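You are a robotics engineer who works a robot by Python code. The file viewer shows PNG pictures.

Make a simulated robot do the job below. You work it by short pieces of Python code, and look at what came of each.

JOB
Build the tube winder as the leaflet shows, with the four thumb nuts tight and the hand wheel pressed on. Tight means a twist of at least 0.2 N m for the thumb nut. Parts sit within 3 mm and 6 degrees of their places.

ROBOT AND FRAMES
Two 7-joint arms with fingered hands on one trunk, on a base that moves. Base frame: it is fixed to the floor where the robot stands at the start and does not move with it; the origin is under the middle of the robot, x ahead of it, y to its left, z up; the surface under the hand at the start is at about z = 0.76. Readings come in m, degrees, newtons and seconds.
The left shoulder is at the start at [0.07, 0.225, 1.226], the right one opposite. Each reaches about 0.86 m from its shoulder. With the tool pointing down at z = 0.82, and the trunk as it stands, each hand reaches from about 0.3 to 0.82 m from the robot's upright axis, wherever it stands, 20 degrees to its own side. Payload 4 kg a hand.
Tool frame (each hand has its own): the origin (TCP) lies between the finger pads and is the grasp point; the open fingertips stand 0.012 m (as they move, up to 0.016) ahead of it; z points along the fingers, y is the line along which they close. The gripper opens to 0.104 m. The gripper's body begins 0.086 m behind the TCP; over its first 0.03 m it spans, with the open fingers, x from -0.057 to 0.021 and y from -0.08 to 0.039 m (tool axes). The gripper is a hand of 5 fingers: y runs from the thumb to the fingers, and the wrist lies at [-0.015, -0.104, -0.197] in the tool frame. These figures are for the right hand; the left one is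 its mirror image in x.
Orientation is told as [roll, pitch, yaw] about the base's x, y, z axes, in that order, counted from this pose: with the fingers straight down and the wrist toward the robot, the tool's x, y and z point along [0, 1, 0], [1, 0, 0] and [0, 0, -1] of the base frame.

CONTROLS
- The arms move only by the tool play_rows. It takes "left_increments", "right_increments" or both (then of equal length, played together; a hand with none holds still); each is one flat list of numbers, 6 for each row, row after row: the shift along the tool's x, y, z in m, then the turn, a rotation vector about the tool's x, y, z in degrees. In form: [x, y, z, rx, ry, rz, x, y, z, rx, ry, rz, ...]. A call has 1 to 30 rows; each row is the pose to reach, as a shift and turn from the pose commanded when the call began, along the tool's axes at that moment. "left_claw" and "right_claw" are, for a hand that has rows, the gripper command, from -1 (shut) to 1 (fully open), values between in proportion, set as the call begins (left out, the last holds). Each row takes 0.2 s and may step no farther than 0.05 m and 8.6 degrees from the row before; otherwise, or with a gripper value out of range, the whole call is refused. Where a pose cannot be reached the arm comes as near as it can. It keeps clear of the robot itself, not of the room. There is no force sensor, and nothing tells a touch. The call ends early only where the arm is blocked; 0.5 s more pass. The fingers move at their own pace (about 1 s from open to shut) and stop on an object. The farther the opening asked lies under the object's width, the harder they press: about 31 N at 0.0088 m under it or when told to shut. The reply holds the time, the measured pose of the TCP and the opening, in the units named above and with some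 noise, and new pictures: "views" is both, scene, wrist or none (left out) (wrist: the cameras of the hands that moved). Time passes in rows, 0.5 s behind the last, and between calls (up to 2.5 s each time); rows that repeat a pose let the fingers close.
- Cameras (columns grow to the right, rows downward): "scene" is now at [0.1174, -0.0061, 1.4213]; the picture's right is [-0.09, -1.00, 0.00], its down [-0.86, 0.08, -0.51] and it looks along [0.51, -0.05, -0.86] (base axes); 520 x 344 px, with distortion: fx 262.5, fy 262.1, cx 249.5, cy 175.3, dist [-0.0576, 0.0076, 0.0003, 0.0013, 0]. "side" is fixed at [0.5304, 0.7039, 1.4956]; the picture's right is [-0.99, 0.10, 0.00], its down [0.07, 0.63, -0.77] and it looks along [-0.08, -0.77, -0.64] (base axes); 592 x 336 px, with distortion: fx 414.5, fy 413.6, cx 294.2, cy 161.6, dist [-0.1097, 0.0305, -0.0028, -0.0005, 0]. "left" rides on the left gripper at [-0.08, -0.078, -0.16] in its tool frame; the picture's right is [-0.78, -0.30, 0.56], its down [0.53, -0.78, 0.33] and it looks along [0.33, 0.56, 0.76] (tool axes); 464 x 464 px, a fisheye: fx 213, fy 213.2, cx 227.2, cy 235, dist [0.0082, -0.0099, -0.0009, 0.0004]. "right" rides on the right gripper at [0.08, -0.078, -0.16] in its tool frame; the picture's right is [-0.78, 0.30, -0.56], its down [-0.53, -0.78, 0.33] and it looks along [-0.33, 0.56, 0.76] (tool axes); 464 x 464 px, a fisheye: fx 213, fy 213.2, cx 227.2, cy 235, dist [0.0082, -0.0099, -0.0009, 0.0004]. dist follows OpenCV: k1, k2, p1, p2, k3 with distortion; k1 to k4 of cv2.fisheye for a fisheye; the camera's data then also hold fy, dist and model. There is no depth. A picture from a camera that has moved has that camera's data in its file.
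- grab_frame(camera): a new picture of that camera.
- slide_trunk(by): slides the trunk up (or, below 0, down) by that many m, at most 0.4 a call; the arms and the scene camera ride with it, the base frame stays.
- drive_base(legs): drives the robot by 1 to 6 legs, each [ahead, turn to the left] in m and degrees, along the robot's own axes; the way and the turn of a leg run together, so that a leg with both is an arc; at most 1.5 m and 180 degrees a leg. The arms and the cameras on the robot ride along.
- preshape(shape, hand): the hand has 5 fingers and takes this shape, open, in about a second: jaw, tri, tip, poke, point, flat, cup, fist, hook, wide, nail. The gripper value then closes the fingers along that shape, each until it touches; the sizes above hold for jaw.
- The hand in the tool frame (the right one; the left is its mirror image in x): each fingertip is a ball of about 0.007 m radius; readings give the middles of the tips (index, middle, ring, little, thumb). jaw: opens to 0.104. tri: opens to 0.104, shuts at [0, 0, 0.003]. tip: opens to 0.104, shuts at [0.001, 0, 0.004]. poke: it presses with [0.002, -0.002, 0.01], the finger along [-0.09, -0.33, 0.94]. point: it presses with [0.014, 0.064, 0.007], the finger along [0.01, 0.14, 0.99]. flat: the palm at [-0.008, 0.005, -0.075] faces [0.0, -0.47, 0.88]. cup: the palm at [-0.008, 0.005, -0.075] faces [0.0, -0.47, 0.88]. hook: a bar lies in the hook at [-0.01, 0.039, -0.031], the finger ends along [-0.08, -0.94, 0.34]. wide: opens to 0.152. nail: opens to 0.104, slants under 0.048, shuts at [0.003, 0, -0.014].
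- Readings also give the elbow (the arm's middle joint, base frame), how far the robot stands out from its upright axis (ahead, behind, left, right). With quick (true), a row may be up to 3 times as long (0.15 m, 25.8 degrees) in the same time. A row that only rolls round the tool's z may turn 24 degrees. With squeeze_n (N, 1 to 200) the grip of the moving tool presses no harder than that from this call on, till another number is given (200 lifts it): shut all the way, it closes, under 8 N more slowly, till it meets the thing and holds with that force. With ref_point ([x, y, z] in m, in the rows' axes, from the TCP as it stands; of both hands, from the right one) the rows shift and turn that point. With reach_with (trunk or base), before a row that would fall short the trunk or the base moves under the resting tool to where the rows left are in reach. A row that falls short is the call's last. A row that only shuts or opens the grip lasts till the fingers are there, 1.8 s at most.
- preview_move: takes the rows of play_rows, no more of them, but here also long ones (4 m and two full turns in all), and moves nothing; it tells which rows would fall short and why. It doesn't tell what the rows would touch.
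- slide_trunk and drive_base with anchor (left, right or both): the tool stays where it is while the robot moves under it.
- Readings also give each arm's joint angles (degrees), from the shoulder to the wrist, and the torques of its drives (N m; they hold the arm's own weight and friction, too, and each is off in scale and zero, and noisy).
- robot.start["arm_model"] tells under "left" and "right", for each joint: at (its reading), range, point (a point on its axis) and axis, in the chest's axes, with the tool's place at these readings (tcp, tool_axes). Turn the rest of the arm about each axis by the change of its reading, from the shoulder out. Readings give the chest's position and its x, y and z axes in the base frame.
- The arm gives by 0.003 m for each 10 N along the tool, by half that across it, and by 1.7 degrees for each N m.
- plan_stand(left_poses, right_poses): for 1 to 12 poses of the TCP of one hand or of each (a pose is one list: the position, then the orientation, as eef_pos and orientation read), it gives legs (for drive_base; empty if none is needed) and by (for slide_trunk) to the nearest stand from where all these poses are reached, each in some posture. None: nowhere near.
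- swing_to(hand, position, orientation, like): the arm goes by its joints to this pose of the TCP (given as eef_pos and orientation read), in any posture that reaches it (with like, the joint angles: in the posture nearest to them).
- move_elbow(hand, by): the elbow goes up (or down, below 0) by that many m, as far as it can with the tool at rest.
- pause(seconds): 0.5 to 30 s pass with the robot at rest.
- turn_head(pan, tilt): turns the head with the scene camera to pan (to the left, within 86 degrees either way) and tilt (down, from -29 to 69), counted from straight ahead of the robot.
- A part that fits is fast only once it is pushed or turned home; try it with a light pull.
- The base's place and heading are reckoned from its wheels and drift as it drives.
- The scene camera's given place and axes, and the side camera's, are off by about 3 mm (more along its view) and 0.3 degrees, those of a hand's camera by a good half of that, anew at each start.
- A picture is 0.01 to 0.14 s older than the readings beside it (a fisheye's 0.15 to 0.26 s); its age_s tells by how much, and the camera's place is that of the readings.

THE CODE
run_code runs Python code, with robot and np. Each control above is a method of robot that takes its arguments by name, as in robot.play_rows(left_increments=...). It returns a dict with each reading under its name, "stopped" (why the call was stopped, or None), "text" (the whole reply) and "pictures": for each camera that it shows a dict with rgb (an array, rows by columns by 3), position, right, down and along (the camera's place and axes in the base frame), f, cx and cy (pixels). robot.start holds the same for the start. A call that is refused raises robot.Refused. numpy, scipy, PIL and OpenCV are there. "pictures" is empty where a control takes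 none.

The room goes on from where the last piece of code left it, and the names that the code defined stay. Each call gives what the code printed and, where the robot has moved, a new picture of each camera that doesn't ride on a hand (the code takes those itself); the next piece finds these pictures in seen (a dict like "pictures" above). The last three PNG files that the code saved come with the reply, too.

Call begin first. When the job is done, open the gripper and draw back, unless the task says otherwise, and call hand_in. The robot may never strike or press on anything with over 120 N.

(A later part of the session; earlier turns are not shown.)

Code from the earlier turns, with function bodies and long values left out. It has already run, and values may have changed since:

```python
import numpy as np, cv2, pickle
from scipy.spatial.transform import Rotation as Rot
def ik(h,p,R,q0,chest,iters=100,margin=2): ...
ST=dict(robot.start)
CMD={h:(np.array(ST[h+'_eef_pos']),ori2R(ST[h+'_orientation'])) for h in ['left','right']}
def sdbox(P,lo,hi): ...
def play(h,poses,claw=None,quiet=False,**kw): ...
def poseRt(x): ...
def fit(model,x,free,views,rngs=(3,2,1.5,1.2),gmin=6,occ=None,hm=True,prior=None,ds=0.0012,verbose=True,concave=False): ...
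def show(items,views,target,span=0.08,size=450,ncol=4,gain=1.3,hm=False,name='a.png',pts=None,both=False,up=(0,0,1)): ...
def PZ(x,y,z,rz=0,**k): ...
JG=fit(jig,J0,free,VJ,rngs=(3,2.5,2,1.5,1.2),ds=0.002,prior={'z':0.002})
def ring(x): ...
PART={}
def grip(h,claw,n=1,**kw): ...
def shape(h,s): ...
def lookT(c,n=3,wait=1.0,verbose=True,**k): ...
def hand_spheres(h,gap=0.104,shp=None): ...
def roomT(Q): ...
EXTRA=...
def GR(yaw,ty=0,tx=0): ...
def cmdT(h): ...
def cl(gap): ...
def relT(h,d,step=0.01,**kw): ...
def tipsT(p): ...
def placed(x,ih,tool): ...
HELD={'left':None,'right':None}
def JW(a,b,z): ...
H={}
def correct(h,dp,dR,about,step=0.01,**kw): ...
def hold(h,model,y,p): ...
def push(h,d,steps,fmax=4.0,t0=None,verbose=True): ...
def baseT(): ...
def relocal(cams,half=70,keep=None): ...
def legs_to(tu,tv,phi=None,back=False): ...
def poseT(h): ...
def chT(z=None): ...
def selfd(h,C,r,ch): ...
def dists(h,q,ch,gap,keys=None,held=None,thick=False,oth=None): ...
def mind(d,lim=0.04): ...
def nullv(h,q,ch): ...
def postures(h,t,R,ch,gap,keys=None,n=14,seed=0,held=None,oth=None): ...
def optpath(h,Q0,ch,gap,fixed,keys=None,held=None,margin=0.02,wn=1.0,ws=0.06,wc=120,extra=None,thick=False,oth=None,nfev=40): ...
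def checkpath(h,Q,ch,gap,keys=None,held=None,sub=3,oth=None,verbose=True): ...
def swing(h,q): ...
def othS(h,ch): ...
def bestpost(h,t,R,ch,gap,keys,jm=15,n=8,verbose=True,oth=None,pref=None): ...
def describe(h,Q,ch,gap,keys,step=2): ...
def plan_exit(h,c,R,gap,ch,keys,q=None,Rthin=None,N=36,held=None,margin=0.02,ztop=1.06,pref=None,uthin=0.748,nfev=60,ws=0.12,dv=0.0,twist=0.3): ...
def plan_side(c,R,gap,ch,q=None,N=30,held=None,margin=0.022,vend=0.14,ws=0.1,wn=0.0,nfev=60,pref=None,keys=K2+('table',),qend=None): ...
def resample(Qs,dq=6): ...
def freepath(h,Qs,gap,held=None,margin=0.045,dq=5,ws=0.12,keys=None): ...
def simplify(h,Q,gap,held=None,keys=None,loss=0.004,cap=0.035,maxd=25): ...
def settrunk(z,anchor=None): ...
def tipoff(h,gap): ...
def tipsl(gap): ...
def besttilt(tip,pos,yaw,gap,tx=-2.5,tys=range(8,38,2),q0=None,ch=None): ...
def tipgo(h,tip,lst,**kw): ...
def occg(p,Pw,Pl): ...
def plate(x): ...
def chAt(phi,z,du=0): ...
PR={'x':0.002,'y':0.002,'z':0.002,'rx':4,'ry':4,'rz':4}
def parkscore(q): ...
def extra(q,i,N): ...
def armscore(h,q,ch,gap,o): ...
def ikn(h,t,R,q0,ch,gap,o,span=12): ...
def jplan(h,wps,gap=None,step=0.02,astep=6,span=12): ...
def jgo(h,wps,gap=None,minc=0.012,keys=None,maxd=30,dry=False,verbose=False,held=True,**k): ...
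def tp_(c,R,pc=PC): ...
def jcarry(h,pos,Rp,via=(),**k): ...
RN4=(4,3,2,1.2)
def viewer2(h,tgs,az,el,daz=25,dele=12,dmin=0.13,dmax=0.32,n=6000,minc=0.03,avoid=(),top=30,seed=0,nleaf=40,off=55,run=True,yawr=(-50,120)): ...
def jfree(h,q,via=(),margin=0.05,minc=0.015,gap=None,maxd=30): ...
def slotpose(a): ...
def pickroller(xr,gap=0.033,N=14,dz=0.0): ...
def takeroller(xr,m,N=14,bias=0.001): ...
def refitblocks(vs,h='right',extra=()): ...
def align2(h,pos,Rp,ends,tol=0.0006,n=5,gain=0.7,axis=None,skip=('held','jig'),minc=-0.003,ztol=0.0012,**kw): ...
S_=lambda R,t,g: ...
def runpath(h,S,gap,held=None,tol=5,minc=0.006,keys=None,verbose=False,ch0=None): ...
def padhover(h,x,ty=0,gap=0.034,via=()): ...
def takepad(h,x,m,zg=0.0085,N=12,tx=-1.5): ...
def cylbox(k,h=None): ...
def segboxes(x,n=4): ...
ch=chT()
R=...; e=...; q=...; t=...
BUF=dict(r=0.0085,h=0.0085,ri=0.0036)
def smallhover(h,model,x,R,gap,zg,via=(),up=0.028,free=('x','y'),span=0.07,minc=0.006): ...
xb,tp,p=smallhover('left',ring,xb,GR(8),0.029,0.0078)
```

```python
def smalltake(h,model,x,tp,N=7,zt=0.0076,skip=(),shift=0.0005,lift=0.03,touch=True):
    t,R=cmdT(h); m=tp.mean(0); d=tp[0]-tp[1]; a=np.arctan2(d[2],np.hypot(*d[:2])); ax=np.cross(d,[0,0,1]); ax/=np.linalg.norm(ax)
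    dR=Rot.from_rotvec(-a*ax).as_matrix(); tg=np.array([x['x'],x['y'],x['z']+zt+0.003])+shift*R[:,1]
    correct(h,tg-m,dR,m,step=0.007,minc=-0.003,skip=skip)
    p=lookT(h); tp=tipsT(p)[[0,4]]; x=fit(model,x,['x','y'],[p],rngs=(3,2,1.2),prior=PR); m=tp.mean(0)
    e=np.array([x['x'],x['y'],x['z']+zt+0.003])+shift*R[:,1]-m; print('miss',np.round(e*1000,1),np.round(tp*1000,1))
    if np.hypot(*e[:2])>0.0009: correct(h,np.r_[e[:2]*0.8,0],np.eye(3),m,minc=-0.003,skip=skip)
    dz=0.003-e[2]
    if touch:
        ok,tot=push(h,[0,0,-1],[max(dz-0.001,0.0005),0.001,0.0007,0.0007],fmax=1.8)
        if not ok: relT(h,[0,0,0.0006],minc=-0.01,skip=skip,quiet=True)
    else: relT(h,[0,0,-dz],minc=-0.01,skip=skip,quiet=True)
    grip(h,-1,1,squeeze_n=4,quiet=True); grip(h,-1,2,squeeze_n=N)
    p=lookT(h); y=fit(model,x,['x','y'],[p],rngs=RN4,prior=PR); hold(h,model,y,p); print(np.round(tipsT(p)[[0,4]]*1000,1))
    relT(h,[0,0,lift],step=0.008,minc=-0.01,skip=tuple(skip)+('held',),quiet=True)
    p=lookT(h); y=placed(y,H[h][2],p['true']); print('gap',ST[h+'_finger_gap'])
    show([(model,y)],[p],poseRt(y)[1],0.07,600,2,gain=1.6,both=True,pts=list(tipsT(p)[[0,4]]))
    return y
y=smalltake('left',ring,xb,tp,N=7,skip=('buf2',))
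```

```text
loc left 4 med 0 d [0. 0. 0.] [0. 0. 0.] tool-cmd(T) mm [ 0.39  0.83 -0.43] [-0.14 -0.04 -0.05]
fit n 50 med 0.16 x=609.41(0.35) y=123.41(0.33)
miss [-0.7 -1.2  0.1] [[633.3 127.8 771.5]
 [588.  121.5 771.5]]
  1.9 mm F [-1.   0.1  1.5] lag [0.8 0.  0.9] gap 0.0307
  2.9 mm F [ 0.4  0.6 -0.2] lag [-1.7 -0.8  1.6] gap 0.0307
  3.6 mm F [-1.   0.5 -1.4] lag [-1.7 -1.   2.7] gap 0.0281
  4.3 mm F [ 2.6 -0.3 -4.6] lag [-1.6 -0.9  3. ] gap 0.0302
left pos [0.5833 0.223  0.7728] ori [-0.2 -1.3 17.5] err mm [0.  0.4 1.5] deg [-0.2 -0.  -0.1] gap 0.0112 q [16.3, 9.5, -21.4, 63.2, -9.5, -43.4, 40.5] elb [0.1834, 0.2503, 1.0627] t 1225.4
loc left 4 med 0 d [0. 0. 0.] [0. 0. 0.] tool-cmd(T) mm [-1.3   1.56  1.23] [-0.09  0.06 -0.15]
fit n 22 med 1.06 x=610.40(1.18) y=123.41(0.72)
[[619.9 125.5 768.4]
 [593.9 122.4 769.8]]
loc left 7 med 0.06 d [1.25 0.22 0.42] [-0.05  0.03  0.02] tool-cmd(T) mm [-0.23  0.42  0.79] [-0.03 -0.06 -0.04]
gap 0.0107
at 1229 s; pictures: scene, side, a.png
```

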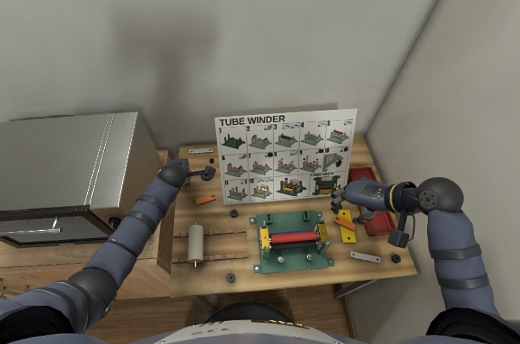

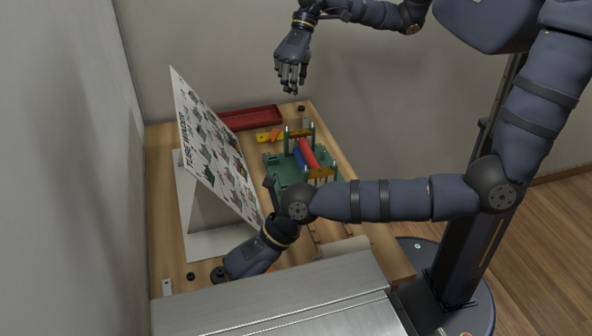

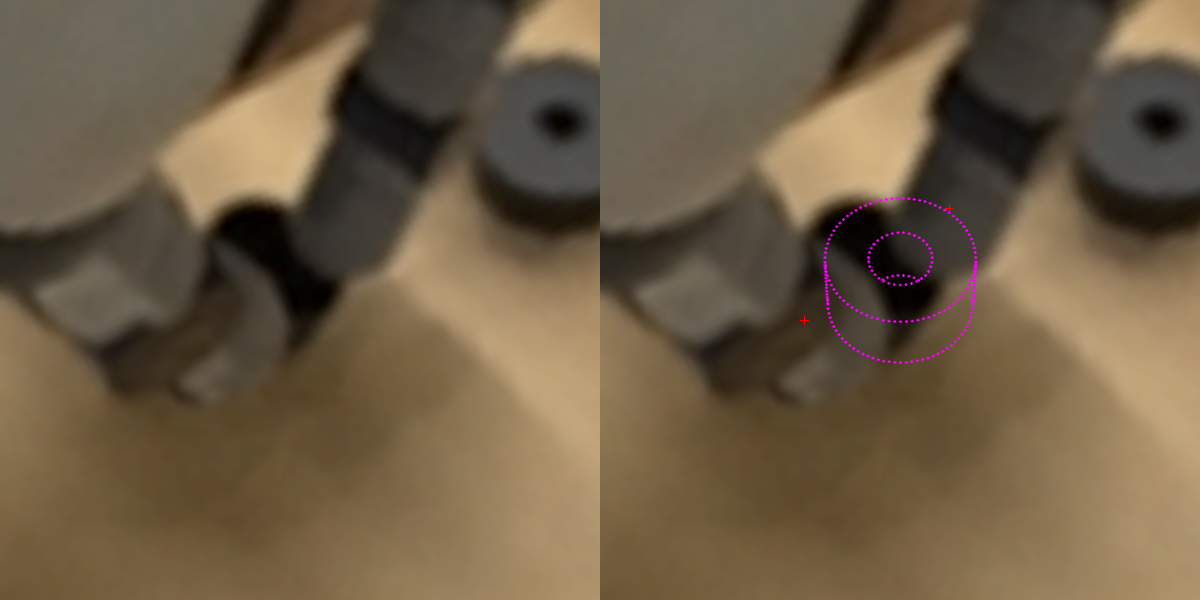

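```python
tg=poseRt(y)[1]+[0,0,0.004]
q=viewer2('right',[tg],-110,15,daz=25,dele=12,dmax=0.35,nleaf=10,yawr=(-50,120))
p2=lookT('right'); p=lookT('left')
show([(ring,y)],[p,p2],tg,0.07,600,2,gain=1.8,both=True,pts=list(tipsT(p)[[0,4]]))
```

```text
viewer d 0.335 az -128 el 26 at [ 0.596 -0.021  0.985] [-17. -75.  68.] [ 29.  10. -54.  48.   3.  56.  24.]
path clearance mm {'leaf': (32, 27)}
right at [ 0.596 -0.021  0.985] [-16.6 -74.9  68.3] q [29.5, 9.4, -54.8, 47.3, 3.8, 55.9, 23.5] chest 1.3716 {}
loc right 20 med 0.064 d [-1.24  1.4   1.16] [-0.02 -0.01  0.08] tool-cmd(T) mm [-0.3   1.33  0.28] [0.11 0.03 0.03]
loc left 7 med 0.054 d [1.18 0.3  0.59] [-0.04  0.01  0.03] tool-cmd(T) mm [-0.16  0.51  0.97] [-0.02 -0.07 -0.03]
at 1238 s; pictures: scene, side, a.png
```

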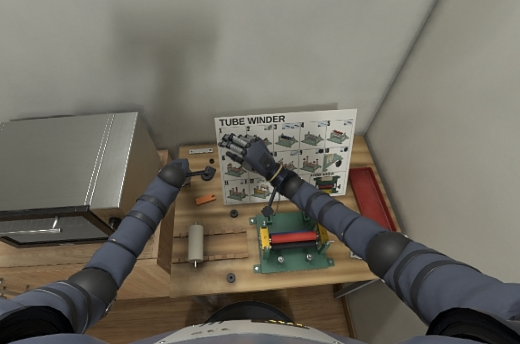

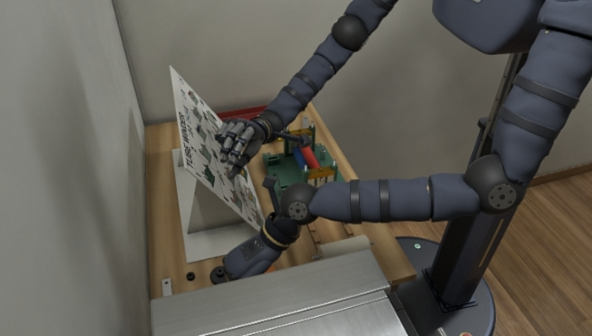

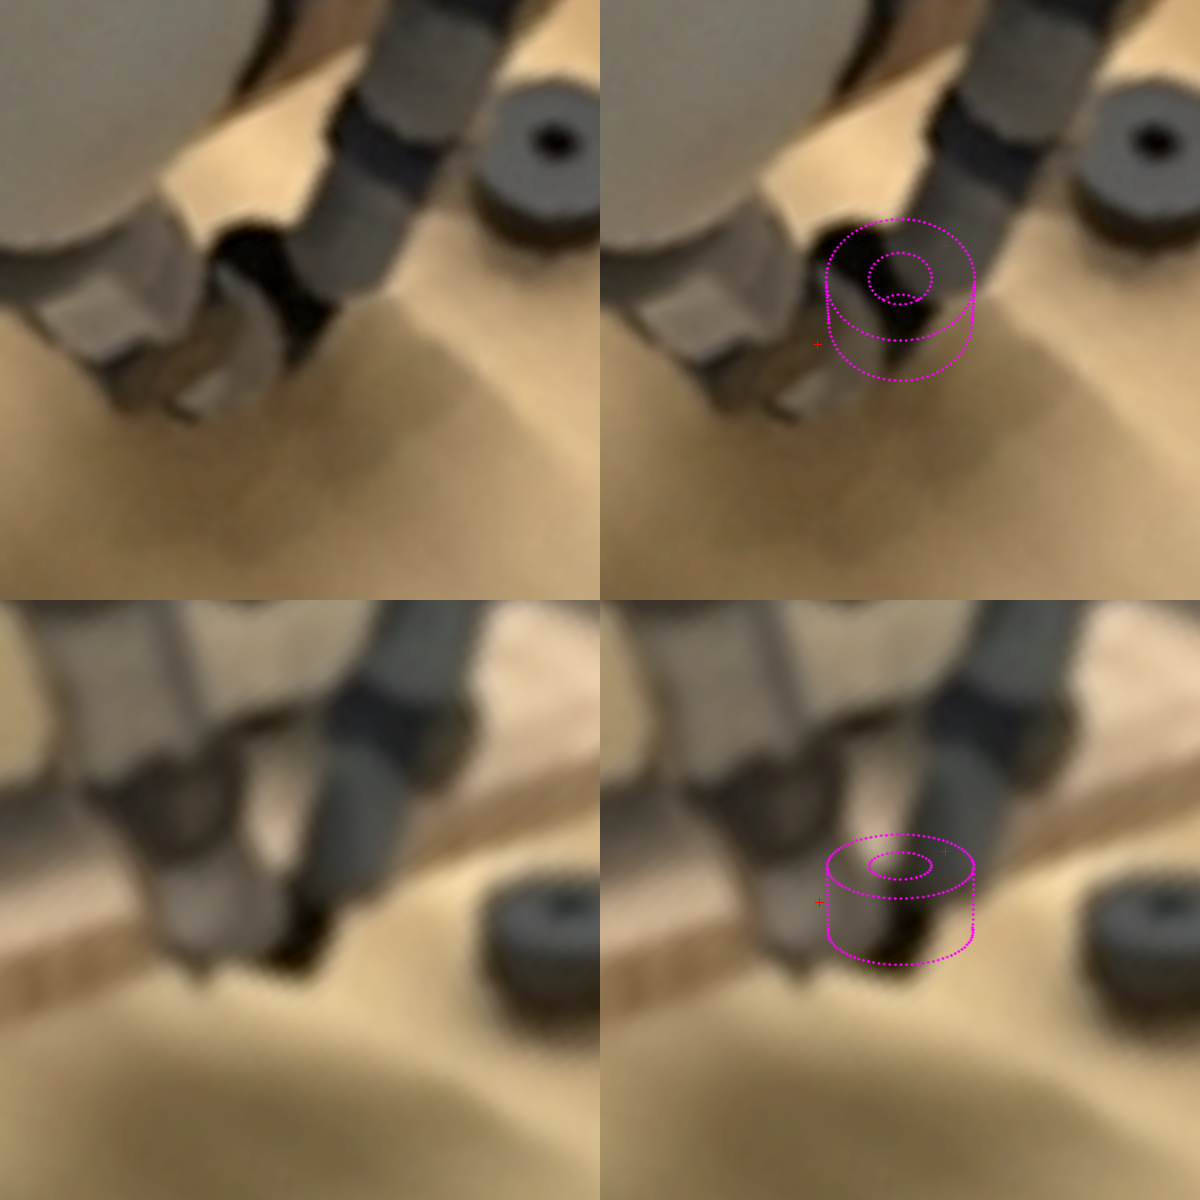

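```python
EXTRA.pop('buf2',None)
t,R=cmdT('right'); jgo('right',[(t+[-0.08,-0.10,0.03],R)],minc=0.01)
jgo('left',[tp_([0.56,0.09,0.803],GR(-5)),tp_([0.50,0.045,0.80],GR(-30))],minc=0.008,step=0.02,astep=6)
p=lookT('left'); tp=tipsT(p)[[0,4]]; tg=tp.mean(0); print(ST['left_finger_gap'],np.round(tp*1000,1))
q=viewer2('right',[tg],-120,12,daz=15,dele=12,dmax=0.35,nleaf=10,yawr=(-50,120))
p2=lookT('right'); p=lookT('left')
show([],[p,p2],tg,0.07,600,2,gain=1.8,pts=list(tipsT(p)[[0,4]]))
```

```text
path clearance mm {'leaf': (33, 0)}
  end q [ 25.  36. -66.  77.  24.  53.  14.] elbow [ 0.178 -0.456  1.123] ik 0.0
right at [ 0.516 -0.121  1.015] [-16.6 -74.9  68.3] q [24.6, 35.7, -65.5, 77.4, 22.7, 52.5, 14.2] chest 1.3721 {}
path clearance mm {'table': (29, 0), 'oven': (35, 0), 'leaf': (32, 8), 'rolls': (33, 8), 'nut3': (38, 0), 'fork1': (26, 6)}
  end q [  1.  10. -20.  88.  15. -48.  -8.] elbow [0.135 0.231 1.047] ik 0.0
left at [0.5   0.045 0.804] [  0.  -0. -30.] q [0.9, 10.6, -19.9, 88.1, 14.8, -48.7, -7.9] chest 1.372 {}
loc left 91 med 0.035 d [ 0.12  1.19 -0.08] [-0.06  0.   -0.04] tool-cmd(T) mm [ 0.08  0.7  -0.2 ] [0.08 0.13 0.08]
0.0051 [[506.3  39.2 800.3]
 [491.2  50.3 800.5]]
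viewer d 0.293 az -130 el 23 at [ 0.51  -0.091  0.894] [-27. -45.  69.] [ 19.  31. -63.  80.  21.  21.  -7.]
path clearance mm {}
right at [ 0.51  -0.091  0.894] [-26.8 -44.7  68.6] q [17.9, 30.7, -62.1, 80.7, 18.9, 20.0, -5.7] chest 1.3721 {}
loc right 58 med 0.044 d [ 0.2   0.98 -0.9 ] [-0.19 -0.03  0.06] tool-cmd(T) mm [ 0.02  0.66 -0.43] [-0.19  0.22 -0.11]
loc left 64 med 0.042 d [ 0.06  1.08 -0.09] [-0.07 -0.01 -0.02] tool-cmd(T) mm [ 0.    0.59 -0.22] [0.06 0.13 0.09]
at 1248 s; pictures: scene, side, a.png
```

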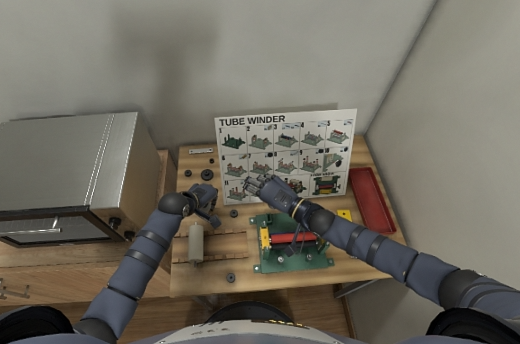

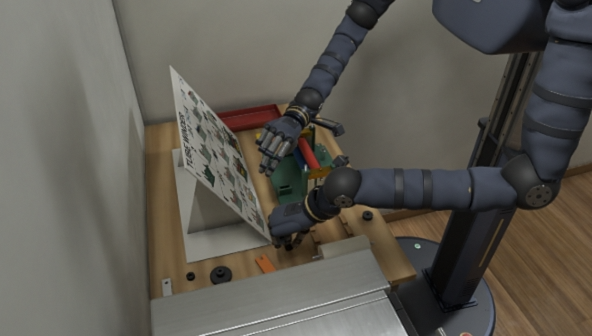

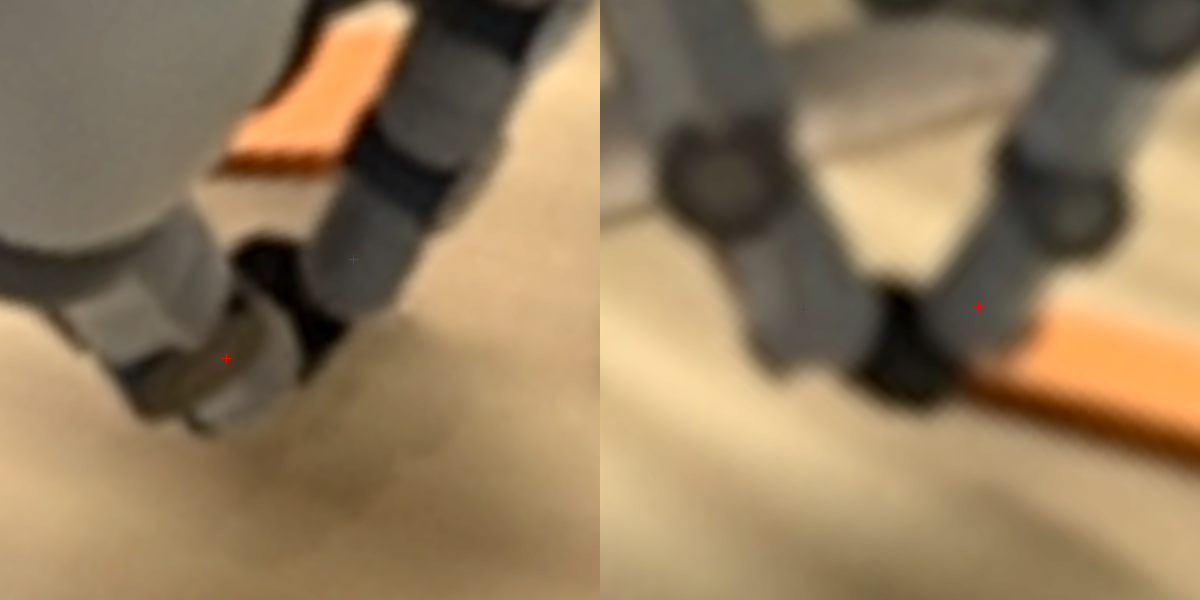

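```python
H['left']=None; HELD['left']=None
R=GR(-30,0,-30); c=np.array([0.497,0.055,0.761+0.020])
Q=jgo('left',[tp_(c+[0,0,0.015],GR(-30,0,-15)),tp_(c,R)],dry=True,step=0.02,astep=6)
print(mind(dists('left',Q[-1],chT(),0.03),0.04))
t,R2=tp_(c-[0,0,0.008],R); q,e=ik('left',t,R2,Q[-1],chT()); print(mind(dists('left',q,chT(),0.04),0.04))
```

```text
path clearance mm {'table': (8, 5), 'leaf': (34, 0), 'rolls': (-5, 5), 'fork1': (34, 5)}
  end q [ -5.  22. -32.  78.  33.   5. -15.] elbow [0.109 0.296 1.062] ik 0.0001
{'table': 2, 'leaf': 40, 'rolls': -10, 'fork1': 31}
{'table': -8, 'leaf': 35, 'rolls': -12, 'fork1': 26}
at 1248 s; pictures: none, as the robot has not moved
```

```python
res=[]
for u in (0.48,0.495,0.51):
  for v in (0.01,0.025,0.04,0.11,0.13,0.145):
    for yaw in range(-70,31,10):
        t,R=tp_([u,v,0.773],GR(yaw,0,-30)); S=hand_spheres('left',0.02,'tip'); d={kk:(vv-S[:,3]).min() for kk,vv in roomT(S[:,:3]@R.T+t).items() if kk!='table'}
        k=min(d,key=d.get); res.append((d[k],k,u,v,yaw))
res.sort(reverse=True)
for r in res[:14]:
    t,R=tp_([r[2],r[3],0.773],GR(r[4],0,-30)); q,e=ik('left',t,R,Q[-1],chT()); print(np.round(r[0],3),r[1:],round(e,4),np.round(q),mind(dists('left',q,chT(),0.02),0.03))
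```

```text
0.021 ('rolls', 0.51, 0.145, -10) 0.0 [-13.  11.  -9.  77.  31.   4. -21.] {'table': -3, 'rolls': 21}
0.017 ('fork1', 0.51, 0.04, 0) 0.0 [-11. -18.   6.  73.  17.   7. -34.] {'table': -3, 'leaf': 27, 'rolls': 19, 'fork1': 17, 'self': -23}
0.017 ('rolls', 0.51, 0.13, -20) 0.0001 [ -8.  22. -23.  76.  35.   7. -14.] {'table': -3, 'oven': 24, 'rolls': 17, 'fork1': 23}
0.015 ('rolls', 0.51, 0.04, 10) 0.0 [-10. -21.   4.  70.  49.  18. -64.] {'table': -3, 'leaf': 30, 'jig': 24, 'rolls': 15, 'fork1': 17, 'self': -32}
0.014 ('leaf', 0.51, 0.025, 0) 0.0 [-11. -20.   6.  72.  16.   8. -35.] {'table': -3, 'leaf': 14, 'rolls': 22, 'fork1': 21, 'self': -29}
0.014 ('nut2', 0.495, 0.01, -30) 0.0 [ -4.  15. -30.  75.  31.   4. -19.] {'table': -3, 'leaf': 18, 'rolls': 15, 'nut2': 14}
0.013 ('rolls', 0.495, 0.145, -20) 0.0001 [-10.  25. -23.  77.  35.   8. -13.] {'table': -3, 'oven': 15, 'rolls': 13}
0.013 ('rolls', 0.495, 0.13, -20) 0.0001 [-11.  22. -22.  78.  34.   7. -15.] {'table': -3, 'oven': 29, 'rolls': 13}
0.013 ('rolls', 0.495, 0.025, -20) 0.0 [-11.   4. -16.  76.  27.   2. -25.] {'table': -3, 'leaf': 21, 'rolls': 13, 'nut2': 30}
0.013 ('rolls', 0.495, 0.01, -20) 0.0 [-10.   2. -16.  75.  26.   2. -27.] {'table': -3, 'leaf': 17, 'rolls': 13, 'nut2': 16}
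0.012 ('jig', 0.51, 0.025, 10) 0.0 [ -9. -21.   2.  69.  53.  20. -66.] {'table': -3, 'leaf': 17, 'jig': 12, 'rolls': 21, 'nut2': 26, 'fork1': 21, 'self': -32}
0.012 ('leaf', 0.51, 0.025, -10) 0.0 [-11.  -9.  -4.  74.  21.   4. -31.] {'table': -3, 'leaf': 12, 'rolls': 18, 'fork1': 22, 'self': 10}
0.012 ('rolls', 0.495, 0.145, -10) 0.0001 [-15.  11.  -9.  79.  31.   4. -21.] {'table': -3, 'rolls': 12}
0.012 ('rolls', 0.495, 0.025, -10) 0.0 [-13.  -9.  -5.  76.  21.   4. -31.] {'table': -3, 'leaf': 21, 'rolls': 12, 'self': 9}
at 1248 s; pictures: none, as the robot has not moved
```

```python
c=np.array([0.512,0.135,0.761+0.020]); R=GR(-12,0,-30)
jgo('left',[tp_([0.505,0.09,0.815],GR(-20,0,-8)),tp_(c+[0,0,0.02],R),tp_(c,R)],step=0.02,astep=6,minc=0.005)
p=lookT('left'); print(ST['left_finger_gap'],np.round(tipsT(p)[[0,4]]*1000,1))
ok,tot=push('left',[0,0,-1],[0.003,0.002,0.001,0.001,0.001,0.001,0.001,0.001],fmax=1.8)
p=lookT('left'); tp=tipsT(p)[[0,4]]; print(ST['left_finger_gap'],np.round(tp*1000,1))
p2=lookT('right')
show([],[p,p2],tp.mean(0),0.07,600,2,gain=1.8,pts=list(tp))
```

```text
path clearance mm {'table': (8, 7), 'oven': (37, 7), 'leaf': (34, 0), 'rolls': (16, 7), 'fork1': (33, 7)}
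  end q [-12.  11. -10.  79.  27.   2. -18.] elbow [0.062 0.246 1.051] ik 0.0
left at [0.51  0.135 0.784] [  0. -30. -12.] q [-12.5, 11.5, -9.7, 79.2, 26.0, 2.0, -15.6] chest 1.3716 {'table': 8, 'rolls': 17}
loc left 59 med 0.04 d [-0.37 -0.67  0.79] [-0.11 -0.04 -0.05] tool-cmd(T) mm [ 0.17 -0.18 -0.97] [-0.27  0.1   0.01]
0.006 [[519.6 130.6 784.1]
 [502.4 137.4 775. ]]
  3.0 mm F [-0.9  0.5  0.5] lag [-0.6  0.6 -0.3] gap 0.0053
  5.0 mm F [ 0.7  0.1 -0.7] lag [ 0.3 -0.9 -1. ] gap 0.0064
  6.0 mm F [ 0.3  0.5 -1.5] lag [ 0.2 -1.  -0.6] gap 0.0066
  7.0 mm F [ 0.6  0.5 -2.1] lag [-0.6 -0.9 -0.1] gap 0.0048
loc left 58 med 0.037 d [ 1.35  0.05 -0.53] [0.02 0.05 0.  ] tool-cmd(T) mm [ 0.15 -0.31 -0.45] [-0.29  0.11  0.01]
0.005 [[519.7 132.6 777.2]
 [503.  135.7 768.8]]
loc right 58 med 0.045 d [ 0.06  1.09 -0.87] [-0.18 -0.04  0.07] tool-cmd(T) mm [-0.23  0.62 -0.34] [-0.19  0.2  -0.11]
at 1258 s; pictures: scene, side, a.png
```

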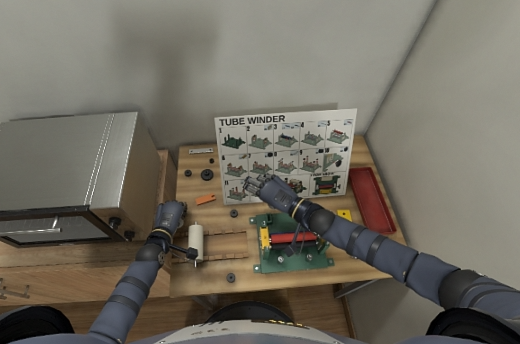

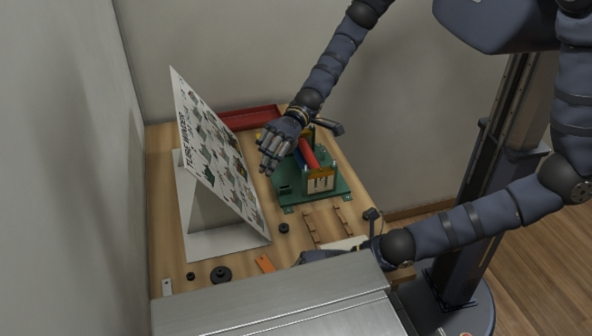

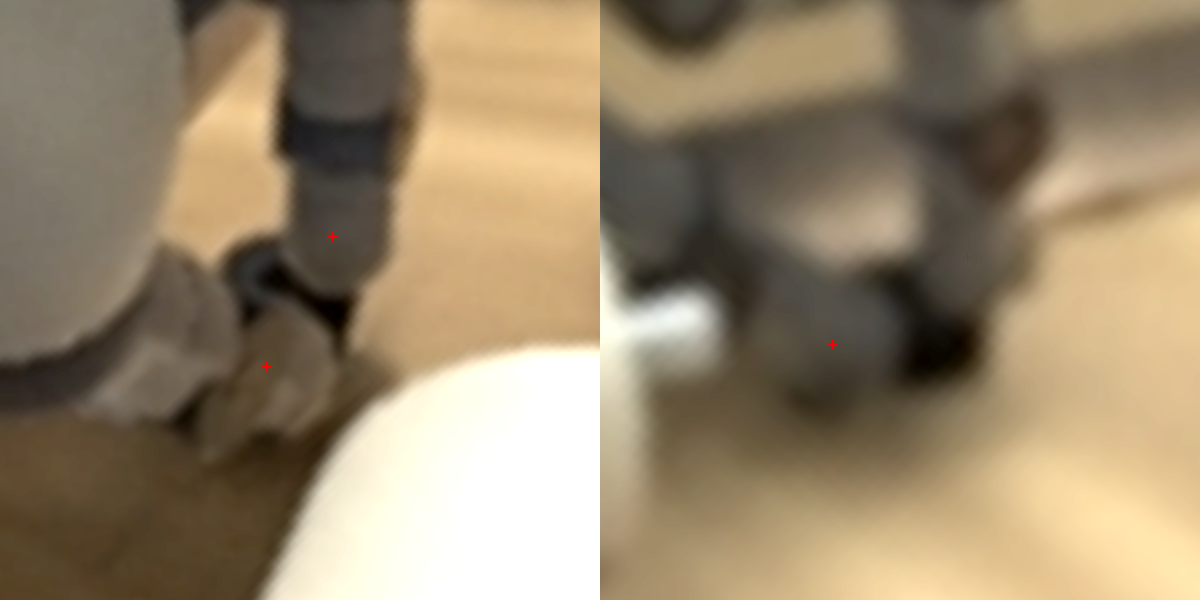

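```python
g=0.007
for i in range(6):
    g+=0.006
    play('left',[(CMD['left'][0]+[0,0,0.0016],CMD['left'][1])]*2,claw=cl(g),quiet=True)
print(ST['left_finger_gap'])
relT('left',[-0.002,0,0.025],step=0.006,minc=-0.02,quiet=True)
p=lookT('left'); p2=lookT('right')
xb=PZ(0.505,0.136,0.761,**BUF)
show([(ring,xb)],[p,p2],[0.505,0.136,0.765],0.09,600,2,gain=1.8,both=True)
```

```text
0.0451
loc left 63 med 0.038 d [-0.04 -1.02 -0.36] [-0.01 -0.03 -0.06] tool-cmd(T) mm [0.32 0.49 0.07] [-0.28  0.1  -0.02]
loc right 58 med 0.05 d [ 0.14  0.98 -0.87] [-0.18 -0.04  0.07] tool-cmd(T) mm [ 0.05  0.68 -0.58] [-0.19  0.21 -0.1 ]
at 1266 s; pictures: scene, side, a.png
```

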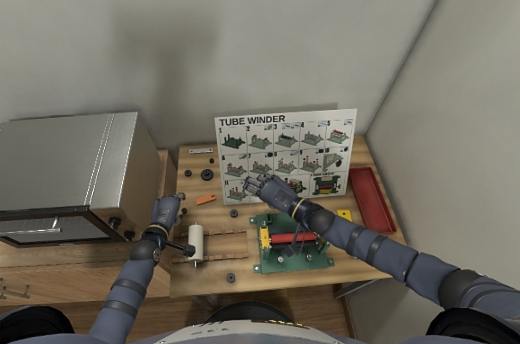

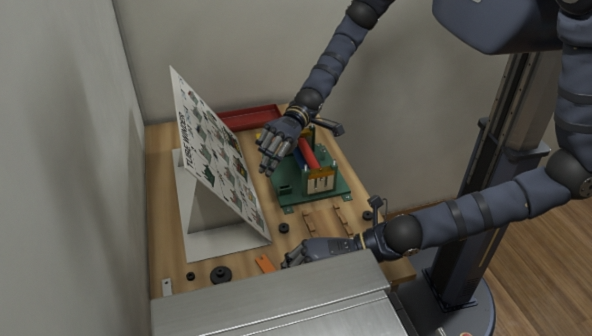

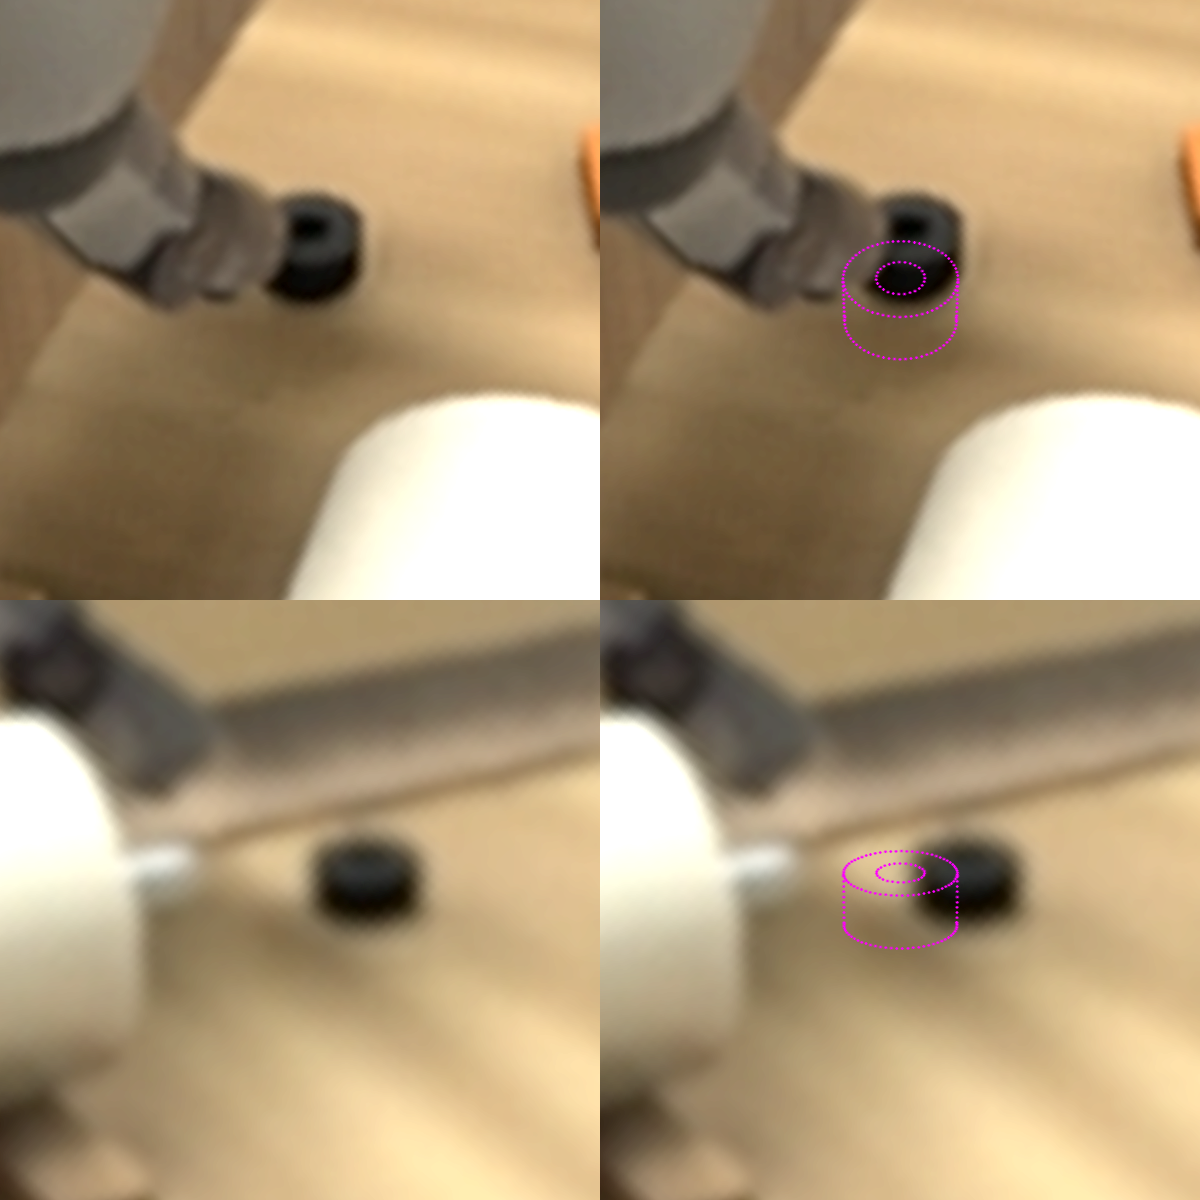

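```python
xb=PZ(0.517,0.139,0.761,**BUF); xb=fit(ring,xb,['x','y'],[p,p2],rngs=(4,3,2,1.2))
jgo('left',[tp_([0.512,0.13,0.84],GR(-12,0,-15)),tp_([0.515,0.125,0.85],GR(0,10,0))],minc=0.005)
shape('left','nail'); grip('left',cl(0.029),2)
p=lookT('left'); print(np.round(p['tips']*1000,1))
PN=np.array([0,0,-0.0146])
for yaw in (-30,-15,0,15,30):
  for ty in (0,10,20):
    R=GR(yaw,ty,0); t,R=tp_([xb['x'],xb['y'],0.7685],R,PN); q,e=ik('left',t,R,ST['left_joint angles'],chT())
    print(yaw,ty,round(e,4),np.round(q),mind(dists('left',q,chT(),0.029),0.03))
```

```text
fit n 155 med 0.32 x=517.04(0.26) y=138.50(0.20)
path clearance mm {'table': (28, 0), 'oven': (38, 0), 'rolls': (22, 0), 'self': (39, 4)}
  end q [ -3.   2. -10.  98. -18. -62.  16.] elbow [0.111 0.186 1.041] ik 0.0001
left at [0.515 0.124 0.853] [10. -0.  0.] q [-3.0, 1.4, -10.0, 98.6, -18.2, -61.8, 15.6] chest 1.371 {}
left pos [0.489  0.2086 0.8541] ori [ 9.8 -0.3  9.5] err mm [-0.3  0.4  0.7] deg [-0.1 -0.3 -0.1] gap 0.0291 q [-2.9, 1.4, -9.9, 98.4, -18.1, -61.7, 15.5] elb [0.0791, 0.2001, 1.0399] t 1272.9
loc left 29 med 0.038 d [ 0.45  0.65 -1.  ] [0.04 0.02 0.06] tool-cmd(T) mm [ 0.03  0.07 -0.51] [-0.22 -0.2   0.02]
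[[ -1.8  22.1 -13.7]
 [  8.5  -2.2 -47. ]
 [ 24.7  -6.5 -55.8]
 [ 36.1  -8.  -61.1]
 [ -2.8 -22.1 -15.4]]
-30 0 0.0 [  5.  22. -23.  75.  34. -36. -17.] {'table': 0, 'oven': -3, 'fork1': 6}
-30 10 0.0 [  2.  19. -22.  78.  14. -35.  -8.] {'table': 0, 'oven': 25, 'fork1': 4}
-30 20 0.0001 [ -0.  15. -22.  79.  -5. -35.  -2.] {'table': -1, 'rolls': 24, 'fork1': 3}
-15 0 0.0 [  0.  14. -14.  78.  14. -38.   1.] {'table': 0, 'oven': 25, 'rolls': 28, 'fork1': 15}
-15 10 0.0 [ -1.  10. -14.  79.  -4. -40.   7.] {'table': 0, 'rolls': 26, 'fork1': 13}
-15 20 0.0 [ -1.   6. -15.  78. -22. -41.  13.] {'table': -1, 'rolls': 21, 'fork1': 10}
0 0 0.0 [ -2.   6.  -7.  79.  -5. -41.  17.] {'table': 0, 'rolls': 23, 'fork1': 25}
0 10 0.0 [ -1.   2.  -8.  78. -21. -44.  21.] {'table': 0, 'rolls': 19, 'fork1': 24}
0 20 0.0 [  0.  -1. -10.  75. -36. -47.  26.] {'table': -1, 'rolls': 17, 'fork1': 21}
15 0 0.0 [ -1.  -3.  -2.  78. -22. -44.  32.] {'table': 0, 'rolls': 19}
15 10 0.0 [  1.  -5.  -4.  75. -35. -49.  36.] {'table': 0, 'rolls': 15, 'self': 22}
15 20 0.0 [  3.  -7.  -6.  70. -47. -54.  40.] {'table': -1, 'rolls': 11, 'self': 15}
30 0 0.0 [  0. -10.   3.  76. -37. -47.  48.] {'table': 0, 'rolls': 13, 'self': 8}
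30 10 0.0 [  4. -11.   1.  71. -47. -55.  50.] {'table': 0, 'rolls': 12, 'self': 3}
30 20 0.0001 [  8. -11.  -2.  64. -55. -62.  53.] {'table': -1, 'rolls': 13, 'self': -1}
at 1274 s; pictures: scene, side
```

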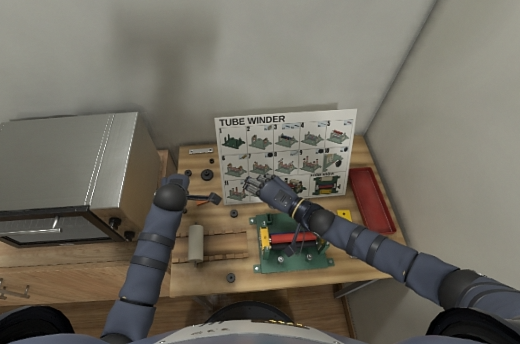

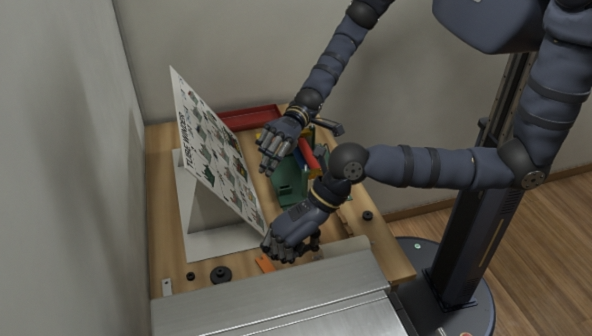

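```python
PN=np.array([-0.0023,0,-0.0146])
S=hand_spheres('left',0.013,'nail'); S2=hand_spheres('left',0.03,'nail')
studs={'s':EXTRA['jig'][:8]}
for side in (1,-1):
  c=JW(0,side*JG['pv'],0.847+0.0075)
  for ty in (0,10,18,25):
    row=[]
    for yaw in range(-120,1,15):
        t,R=tp_(c,GR(yaw,ty,0),PN); m=9
        for SS in (S,S2):
            C=SS[:,:3]@R.T+t; m=min(m,min((sdbox(C,lo,hi)-SS[:,3]).min() for lo,hi in studs['s']))
        row.append(round(m*1000))
    print(side,ty,dict(zip(range(-120,1,15),row)))
```

```text
1 0 {-120: 6, -105: 2, -90: 0, -75: -2, -60: -6, -45: -6, -30: -5, -15: -8, 0: -10}
1 10 {-120: 10, -105: 8, -90: 6, -75: 3, -60: 0, -45: -3, -30: -3, -15: -9, 0: -10}
1 18 {-120: 12, -105: 13, -90: 11, -75: 7, -60: 3, -45: 0, -30: 0, -15: -9, 0: -10}
1 25 {-120: 12, -105: 17, -90: 15, -75: 12, -60: 7, -45: 3, -30: 0, -15: -8, 0: -10}
-1 0 {-120: 6, -105: 1, -90: 0, -75: -2, -60: -6, -45: -6, -30: -5, -15: -8, 0: -10}
-1 10 {-120: 10, -105: 7, -90: 5, -75: 2, -60: -1, -45: -3, -30: -3, -15: -10, 0: -10}
-1 18 {-120: 12, -105: 12, -90: 10, -75: 7, -60: 3, -45: 0, -30: -1, -15: -9, 0: -10}
-1 25 {-120: 12, -105: 16, -90: 15, -75: 11, -60: 7, -45: 3, -30: 0, -15: -8, 0: -10}
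at 1274 s; pictures: none, as the robot has not moved
```

```python
def nailhover(h,model,x,R,gap,via=(),skip=(),fitf=('x','y'),rngs=(4,3,2,1.2),off=(0,0,0),span=0.08,minc=0.004,up=0.02,occ=None):
    pn=PN*[1 if h=='left' else -1,1,1]
    c=np.array([x['x'],x['y'],x['z']+0.0075])+poseRt(x)[0]@np.array(off,float)
    grip(h,cl(gap),1,quiet=True)
    jgo(h,list(via)+[tp_(c+[0,0,0.06],R,pn),tp_(c+[0,0,up],R,pn)],gap=gap,step=0.03,astep=8,minc=minc)
    p=lookT(h); tp=tipsT(p)[[0,4]]; print(np.round(tp*1000,1))
    x=fit(model,x,list(fitf),[p],rngs=rngs,occ=occ)
    c=np.array([x['x'],x['y'],x['z']+0.0075])+poseRt(x)[0]@np.array(off,float)
    show([(model,x)],[p],c,span,600,2,gain=1.6,both=True,pts=list(tp))
    return x,tp,c
def naildown(h,model,x,tp,off=(0,0,0),skip=(),fitf=('x','y'),span=0.08,level=True,view=None,occ=None):
    cen=lambda x:np.array([x['x'],x['y'],x['z']+0.0075])+poseRt(x)[0]@np.array(off,float)
    m=tp.mean(0); d=tp[0]-tp[1]; a=np.arctan2(d[2],np.hypot(*d[:2])); ax=np.cross(d,[0,0,1]); ax/=np.linalg.norm(ax)
    dR=Rot.from_rotvec(-a*ax*level).as_matrix()
    correct(h,cen(x)+[0,0,0.005]-m,dR,m,step=0.007,minc=-0.003,skip=skip)
    for i in range(2):
        p=lookT(h); tp=tipsT(p)[[0,4]]; x=fit(model,x,list(fitf),[p],rngs=(3,2,1.2),prior=PR,occ=occ); m=tp.mean(0)
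        e=cen(x)+[0,0,0.005]-m; print('miss',np.round(e*1000,1),np.round(tp*1000,1))
        if np.hypot(*e[:2])<0.001: break
        correct(h,np.r_[e[:2]*0.8,0],np.eye(3),m,minc=-0.003,skip=skip)
    ok,tot=push(h,[0,0,-1],[0.002,0.001,0.001,0.001,0.001,0.001,0.001,0.001],fmax=2.5)
    p=lookT(h); tp=tipsT(p)[[0,4]]; print(np.round(tp*1000,1),'part',np.round(cen(x)*1000,1))
    show([(model,x)],[p]+([lookT(view)] if view else []),cen(x),span,600,2,gain=1.6,both=True,pts=list(tp))
    return x
xb,tp,c=nailhover('left',ring,xb,GR(-6,13,0),0.029)
xb=naildown('left',ring,xb,tp,view='right')
```

```text
path clearance mm {'table': (20, 3), 'rolls': (22, 3), 'fork1': (30, 3)}
  end q [ -2.   5. -11.  83. -18. -47.  15.] elbow [0.118 0.203 1.041] ik 0.0
left at [0.518 0.144 0.775] [13.  0. -6.] q [-1.6, 4.7, -10.8, 82.7, -17.7, -46.5, 15.3] chest 1.371 {'table': 19, 'rolls': 23}
loc left 8 med 0.026 d [-0.05  0.62  0.56] [-0.01 -0.01  0.03] tool-cmd(T) mm [-0.18 -0.28 -0.7 ] [-0.18  0.    0.27]
[[538.9 136.7 787.1]
 [494.8 139.8 788.5]]
fit n 73 med 0.1 x=517.42(0.25) y=138.00(0.25)
loc left 8 med 0.04 d [0.02 0.04 0.77] [-0.08 -0.02  0.04] tool-cmd(T) mm [-0.61 -0.12  0.22] [-0.21  0.12  0.24]
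fit n 66 med 0.17 x=517.59(0.32) y=137.83(0.29)
miss [ 0.6 -0.3 -0.9] [[539.1 136.6 774.4]
 [494.9 139.7 774.5]]
  2.0 mm F [-0.2  0.4  0.6] lag [-0.6  0.6  0.7] gap 0.0288
  3.0 mm F [-0.3  0.3  0.3] lag [-0.4 -2.2 -0.1] gap 0.0288
  4.0 mm F [ 1.1  0.9 -1.1] lag [-0.7  0.3  0.2] gap 0.0288
  5.0 mm F [ 0.2  0.7 -0. ] lag [ 1.1  0.2 -0.2] gap 0.0288
  6.0 mm F [ 0.7  0.3 -2.7] lag [ 0.2  0.7 -0.7] gap 0.0298
loc left 6 med 0.033 d [ 0.97 -0.1   0.29] [-0.02 -0.03  0.03] tool-cmd(T) mm [0.22 0.2  0.02] [-0.23  0.23  0.31]
[[538.7 136.7 769.1]
 [494.5 140.9 768.2]] part [517.6 137.8 768.5]
loc right 58 med 0.048 d [-0.35  0.88 -0.37] [-0.04  0.01  0.15] tool-cmd(T) mm [-0.21  1.52 -0.67] [-0.2   0.14 -0.14]
at 1286 s; pictures: scene, side, a.png
```

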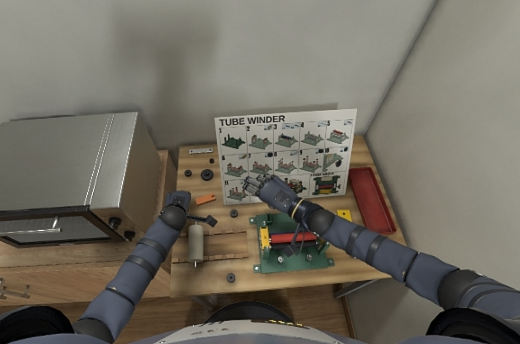

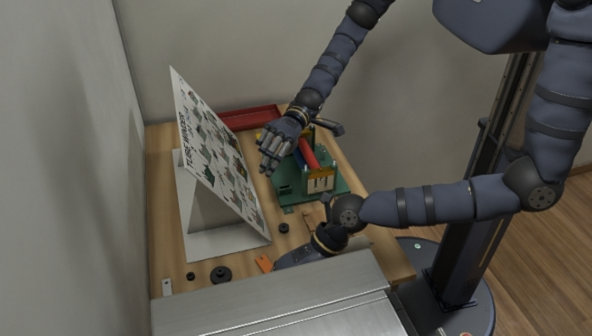

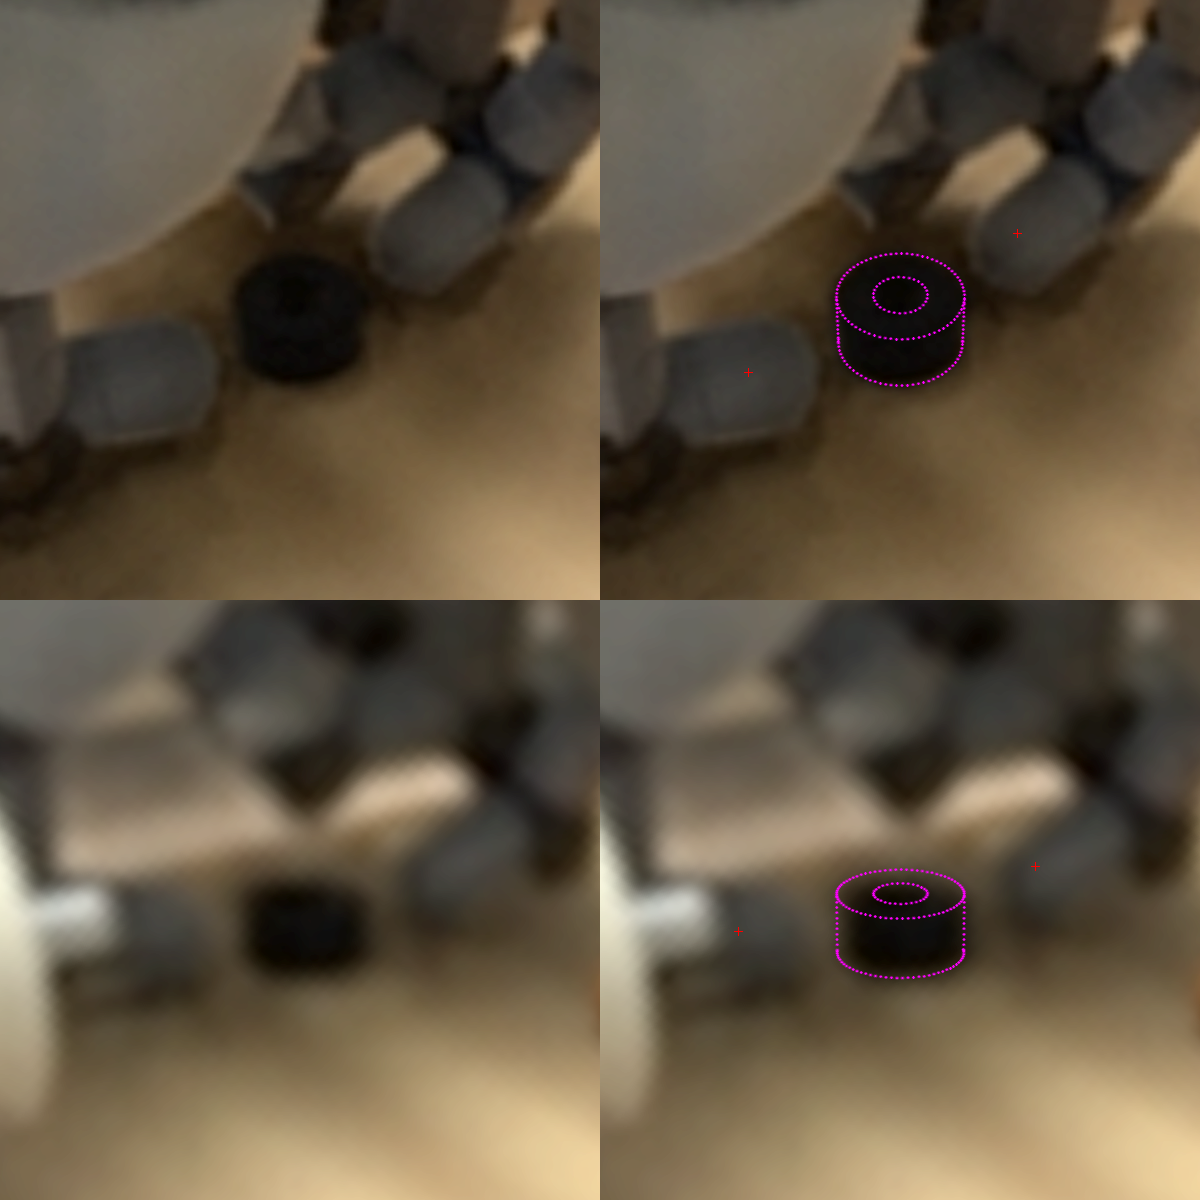

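```python
def nailtake(h,model,x,N=5,skip=(),view=None,free=('x','y','z','rx','ry'),span=0.07,lift=0.024):
    p0=lookT(h,verbose=False)
    grip(h,-1,2,squeeze_n=N)
    hold(h,model,x,p0)
    relT(h,[0,0,lift],step=0.008,minc=-0.02,skip=tuple(skip)+('held',),quiet=True)
    vs=[lookT(h)]+([lookT(view)] if view else []); y=placed(x,H[h][2],vs[0]['true']); print('gap',ST[h+'_finger_gap'])
    show([(model,y)],vs,poseRt(y)[1]+[0,0,0.004],span,600,2,gain=1.8,both=True,pts=list(tipsT(vs[0])[[0,4]]))
    return y,vs
y,vs=nailtake('left',ring,xb,view='right')
```

```text
left pos [0.4897 0.2285 0.7547] ori [12.7 -1.7  3.7] err mm [0.1 0.7 0.2] deg [-0.4  0.1  0.1] gap 0.0131 q [0.8, 11.8, -21.3, 78.1, -19.3, -43.7, 30.1] elb [0.0976, 0.2578, 1.0487] t 1288.3
loc left 9 med 0.034 d [ 0.52 -1.08  0.09] [-0.07 -0.02  0.01] tool-cmd(T) mm [ 0.84 -0.71 -0.62] [-0.25  0.12  0.14]
loc right 58 med 0.052 d [ 1.19  0.37 -1.37] [-0.11  0.01  0.1 ] tool-cmd(T) mm [ 0.07  0.77 -0.72] [-0.21  0.22 -0.14]
gap 0.0126
at 1291 s; pictures: scene, side, a.png
```

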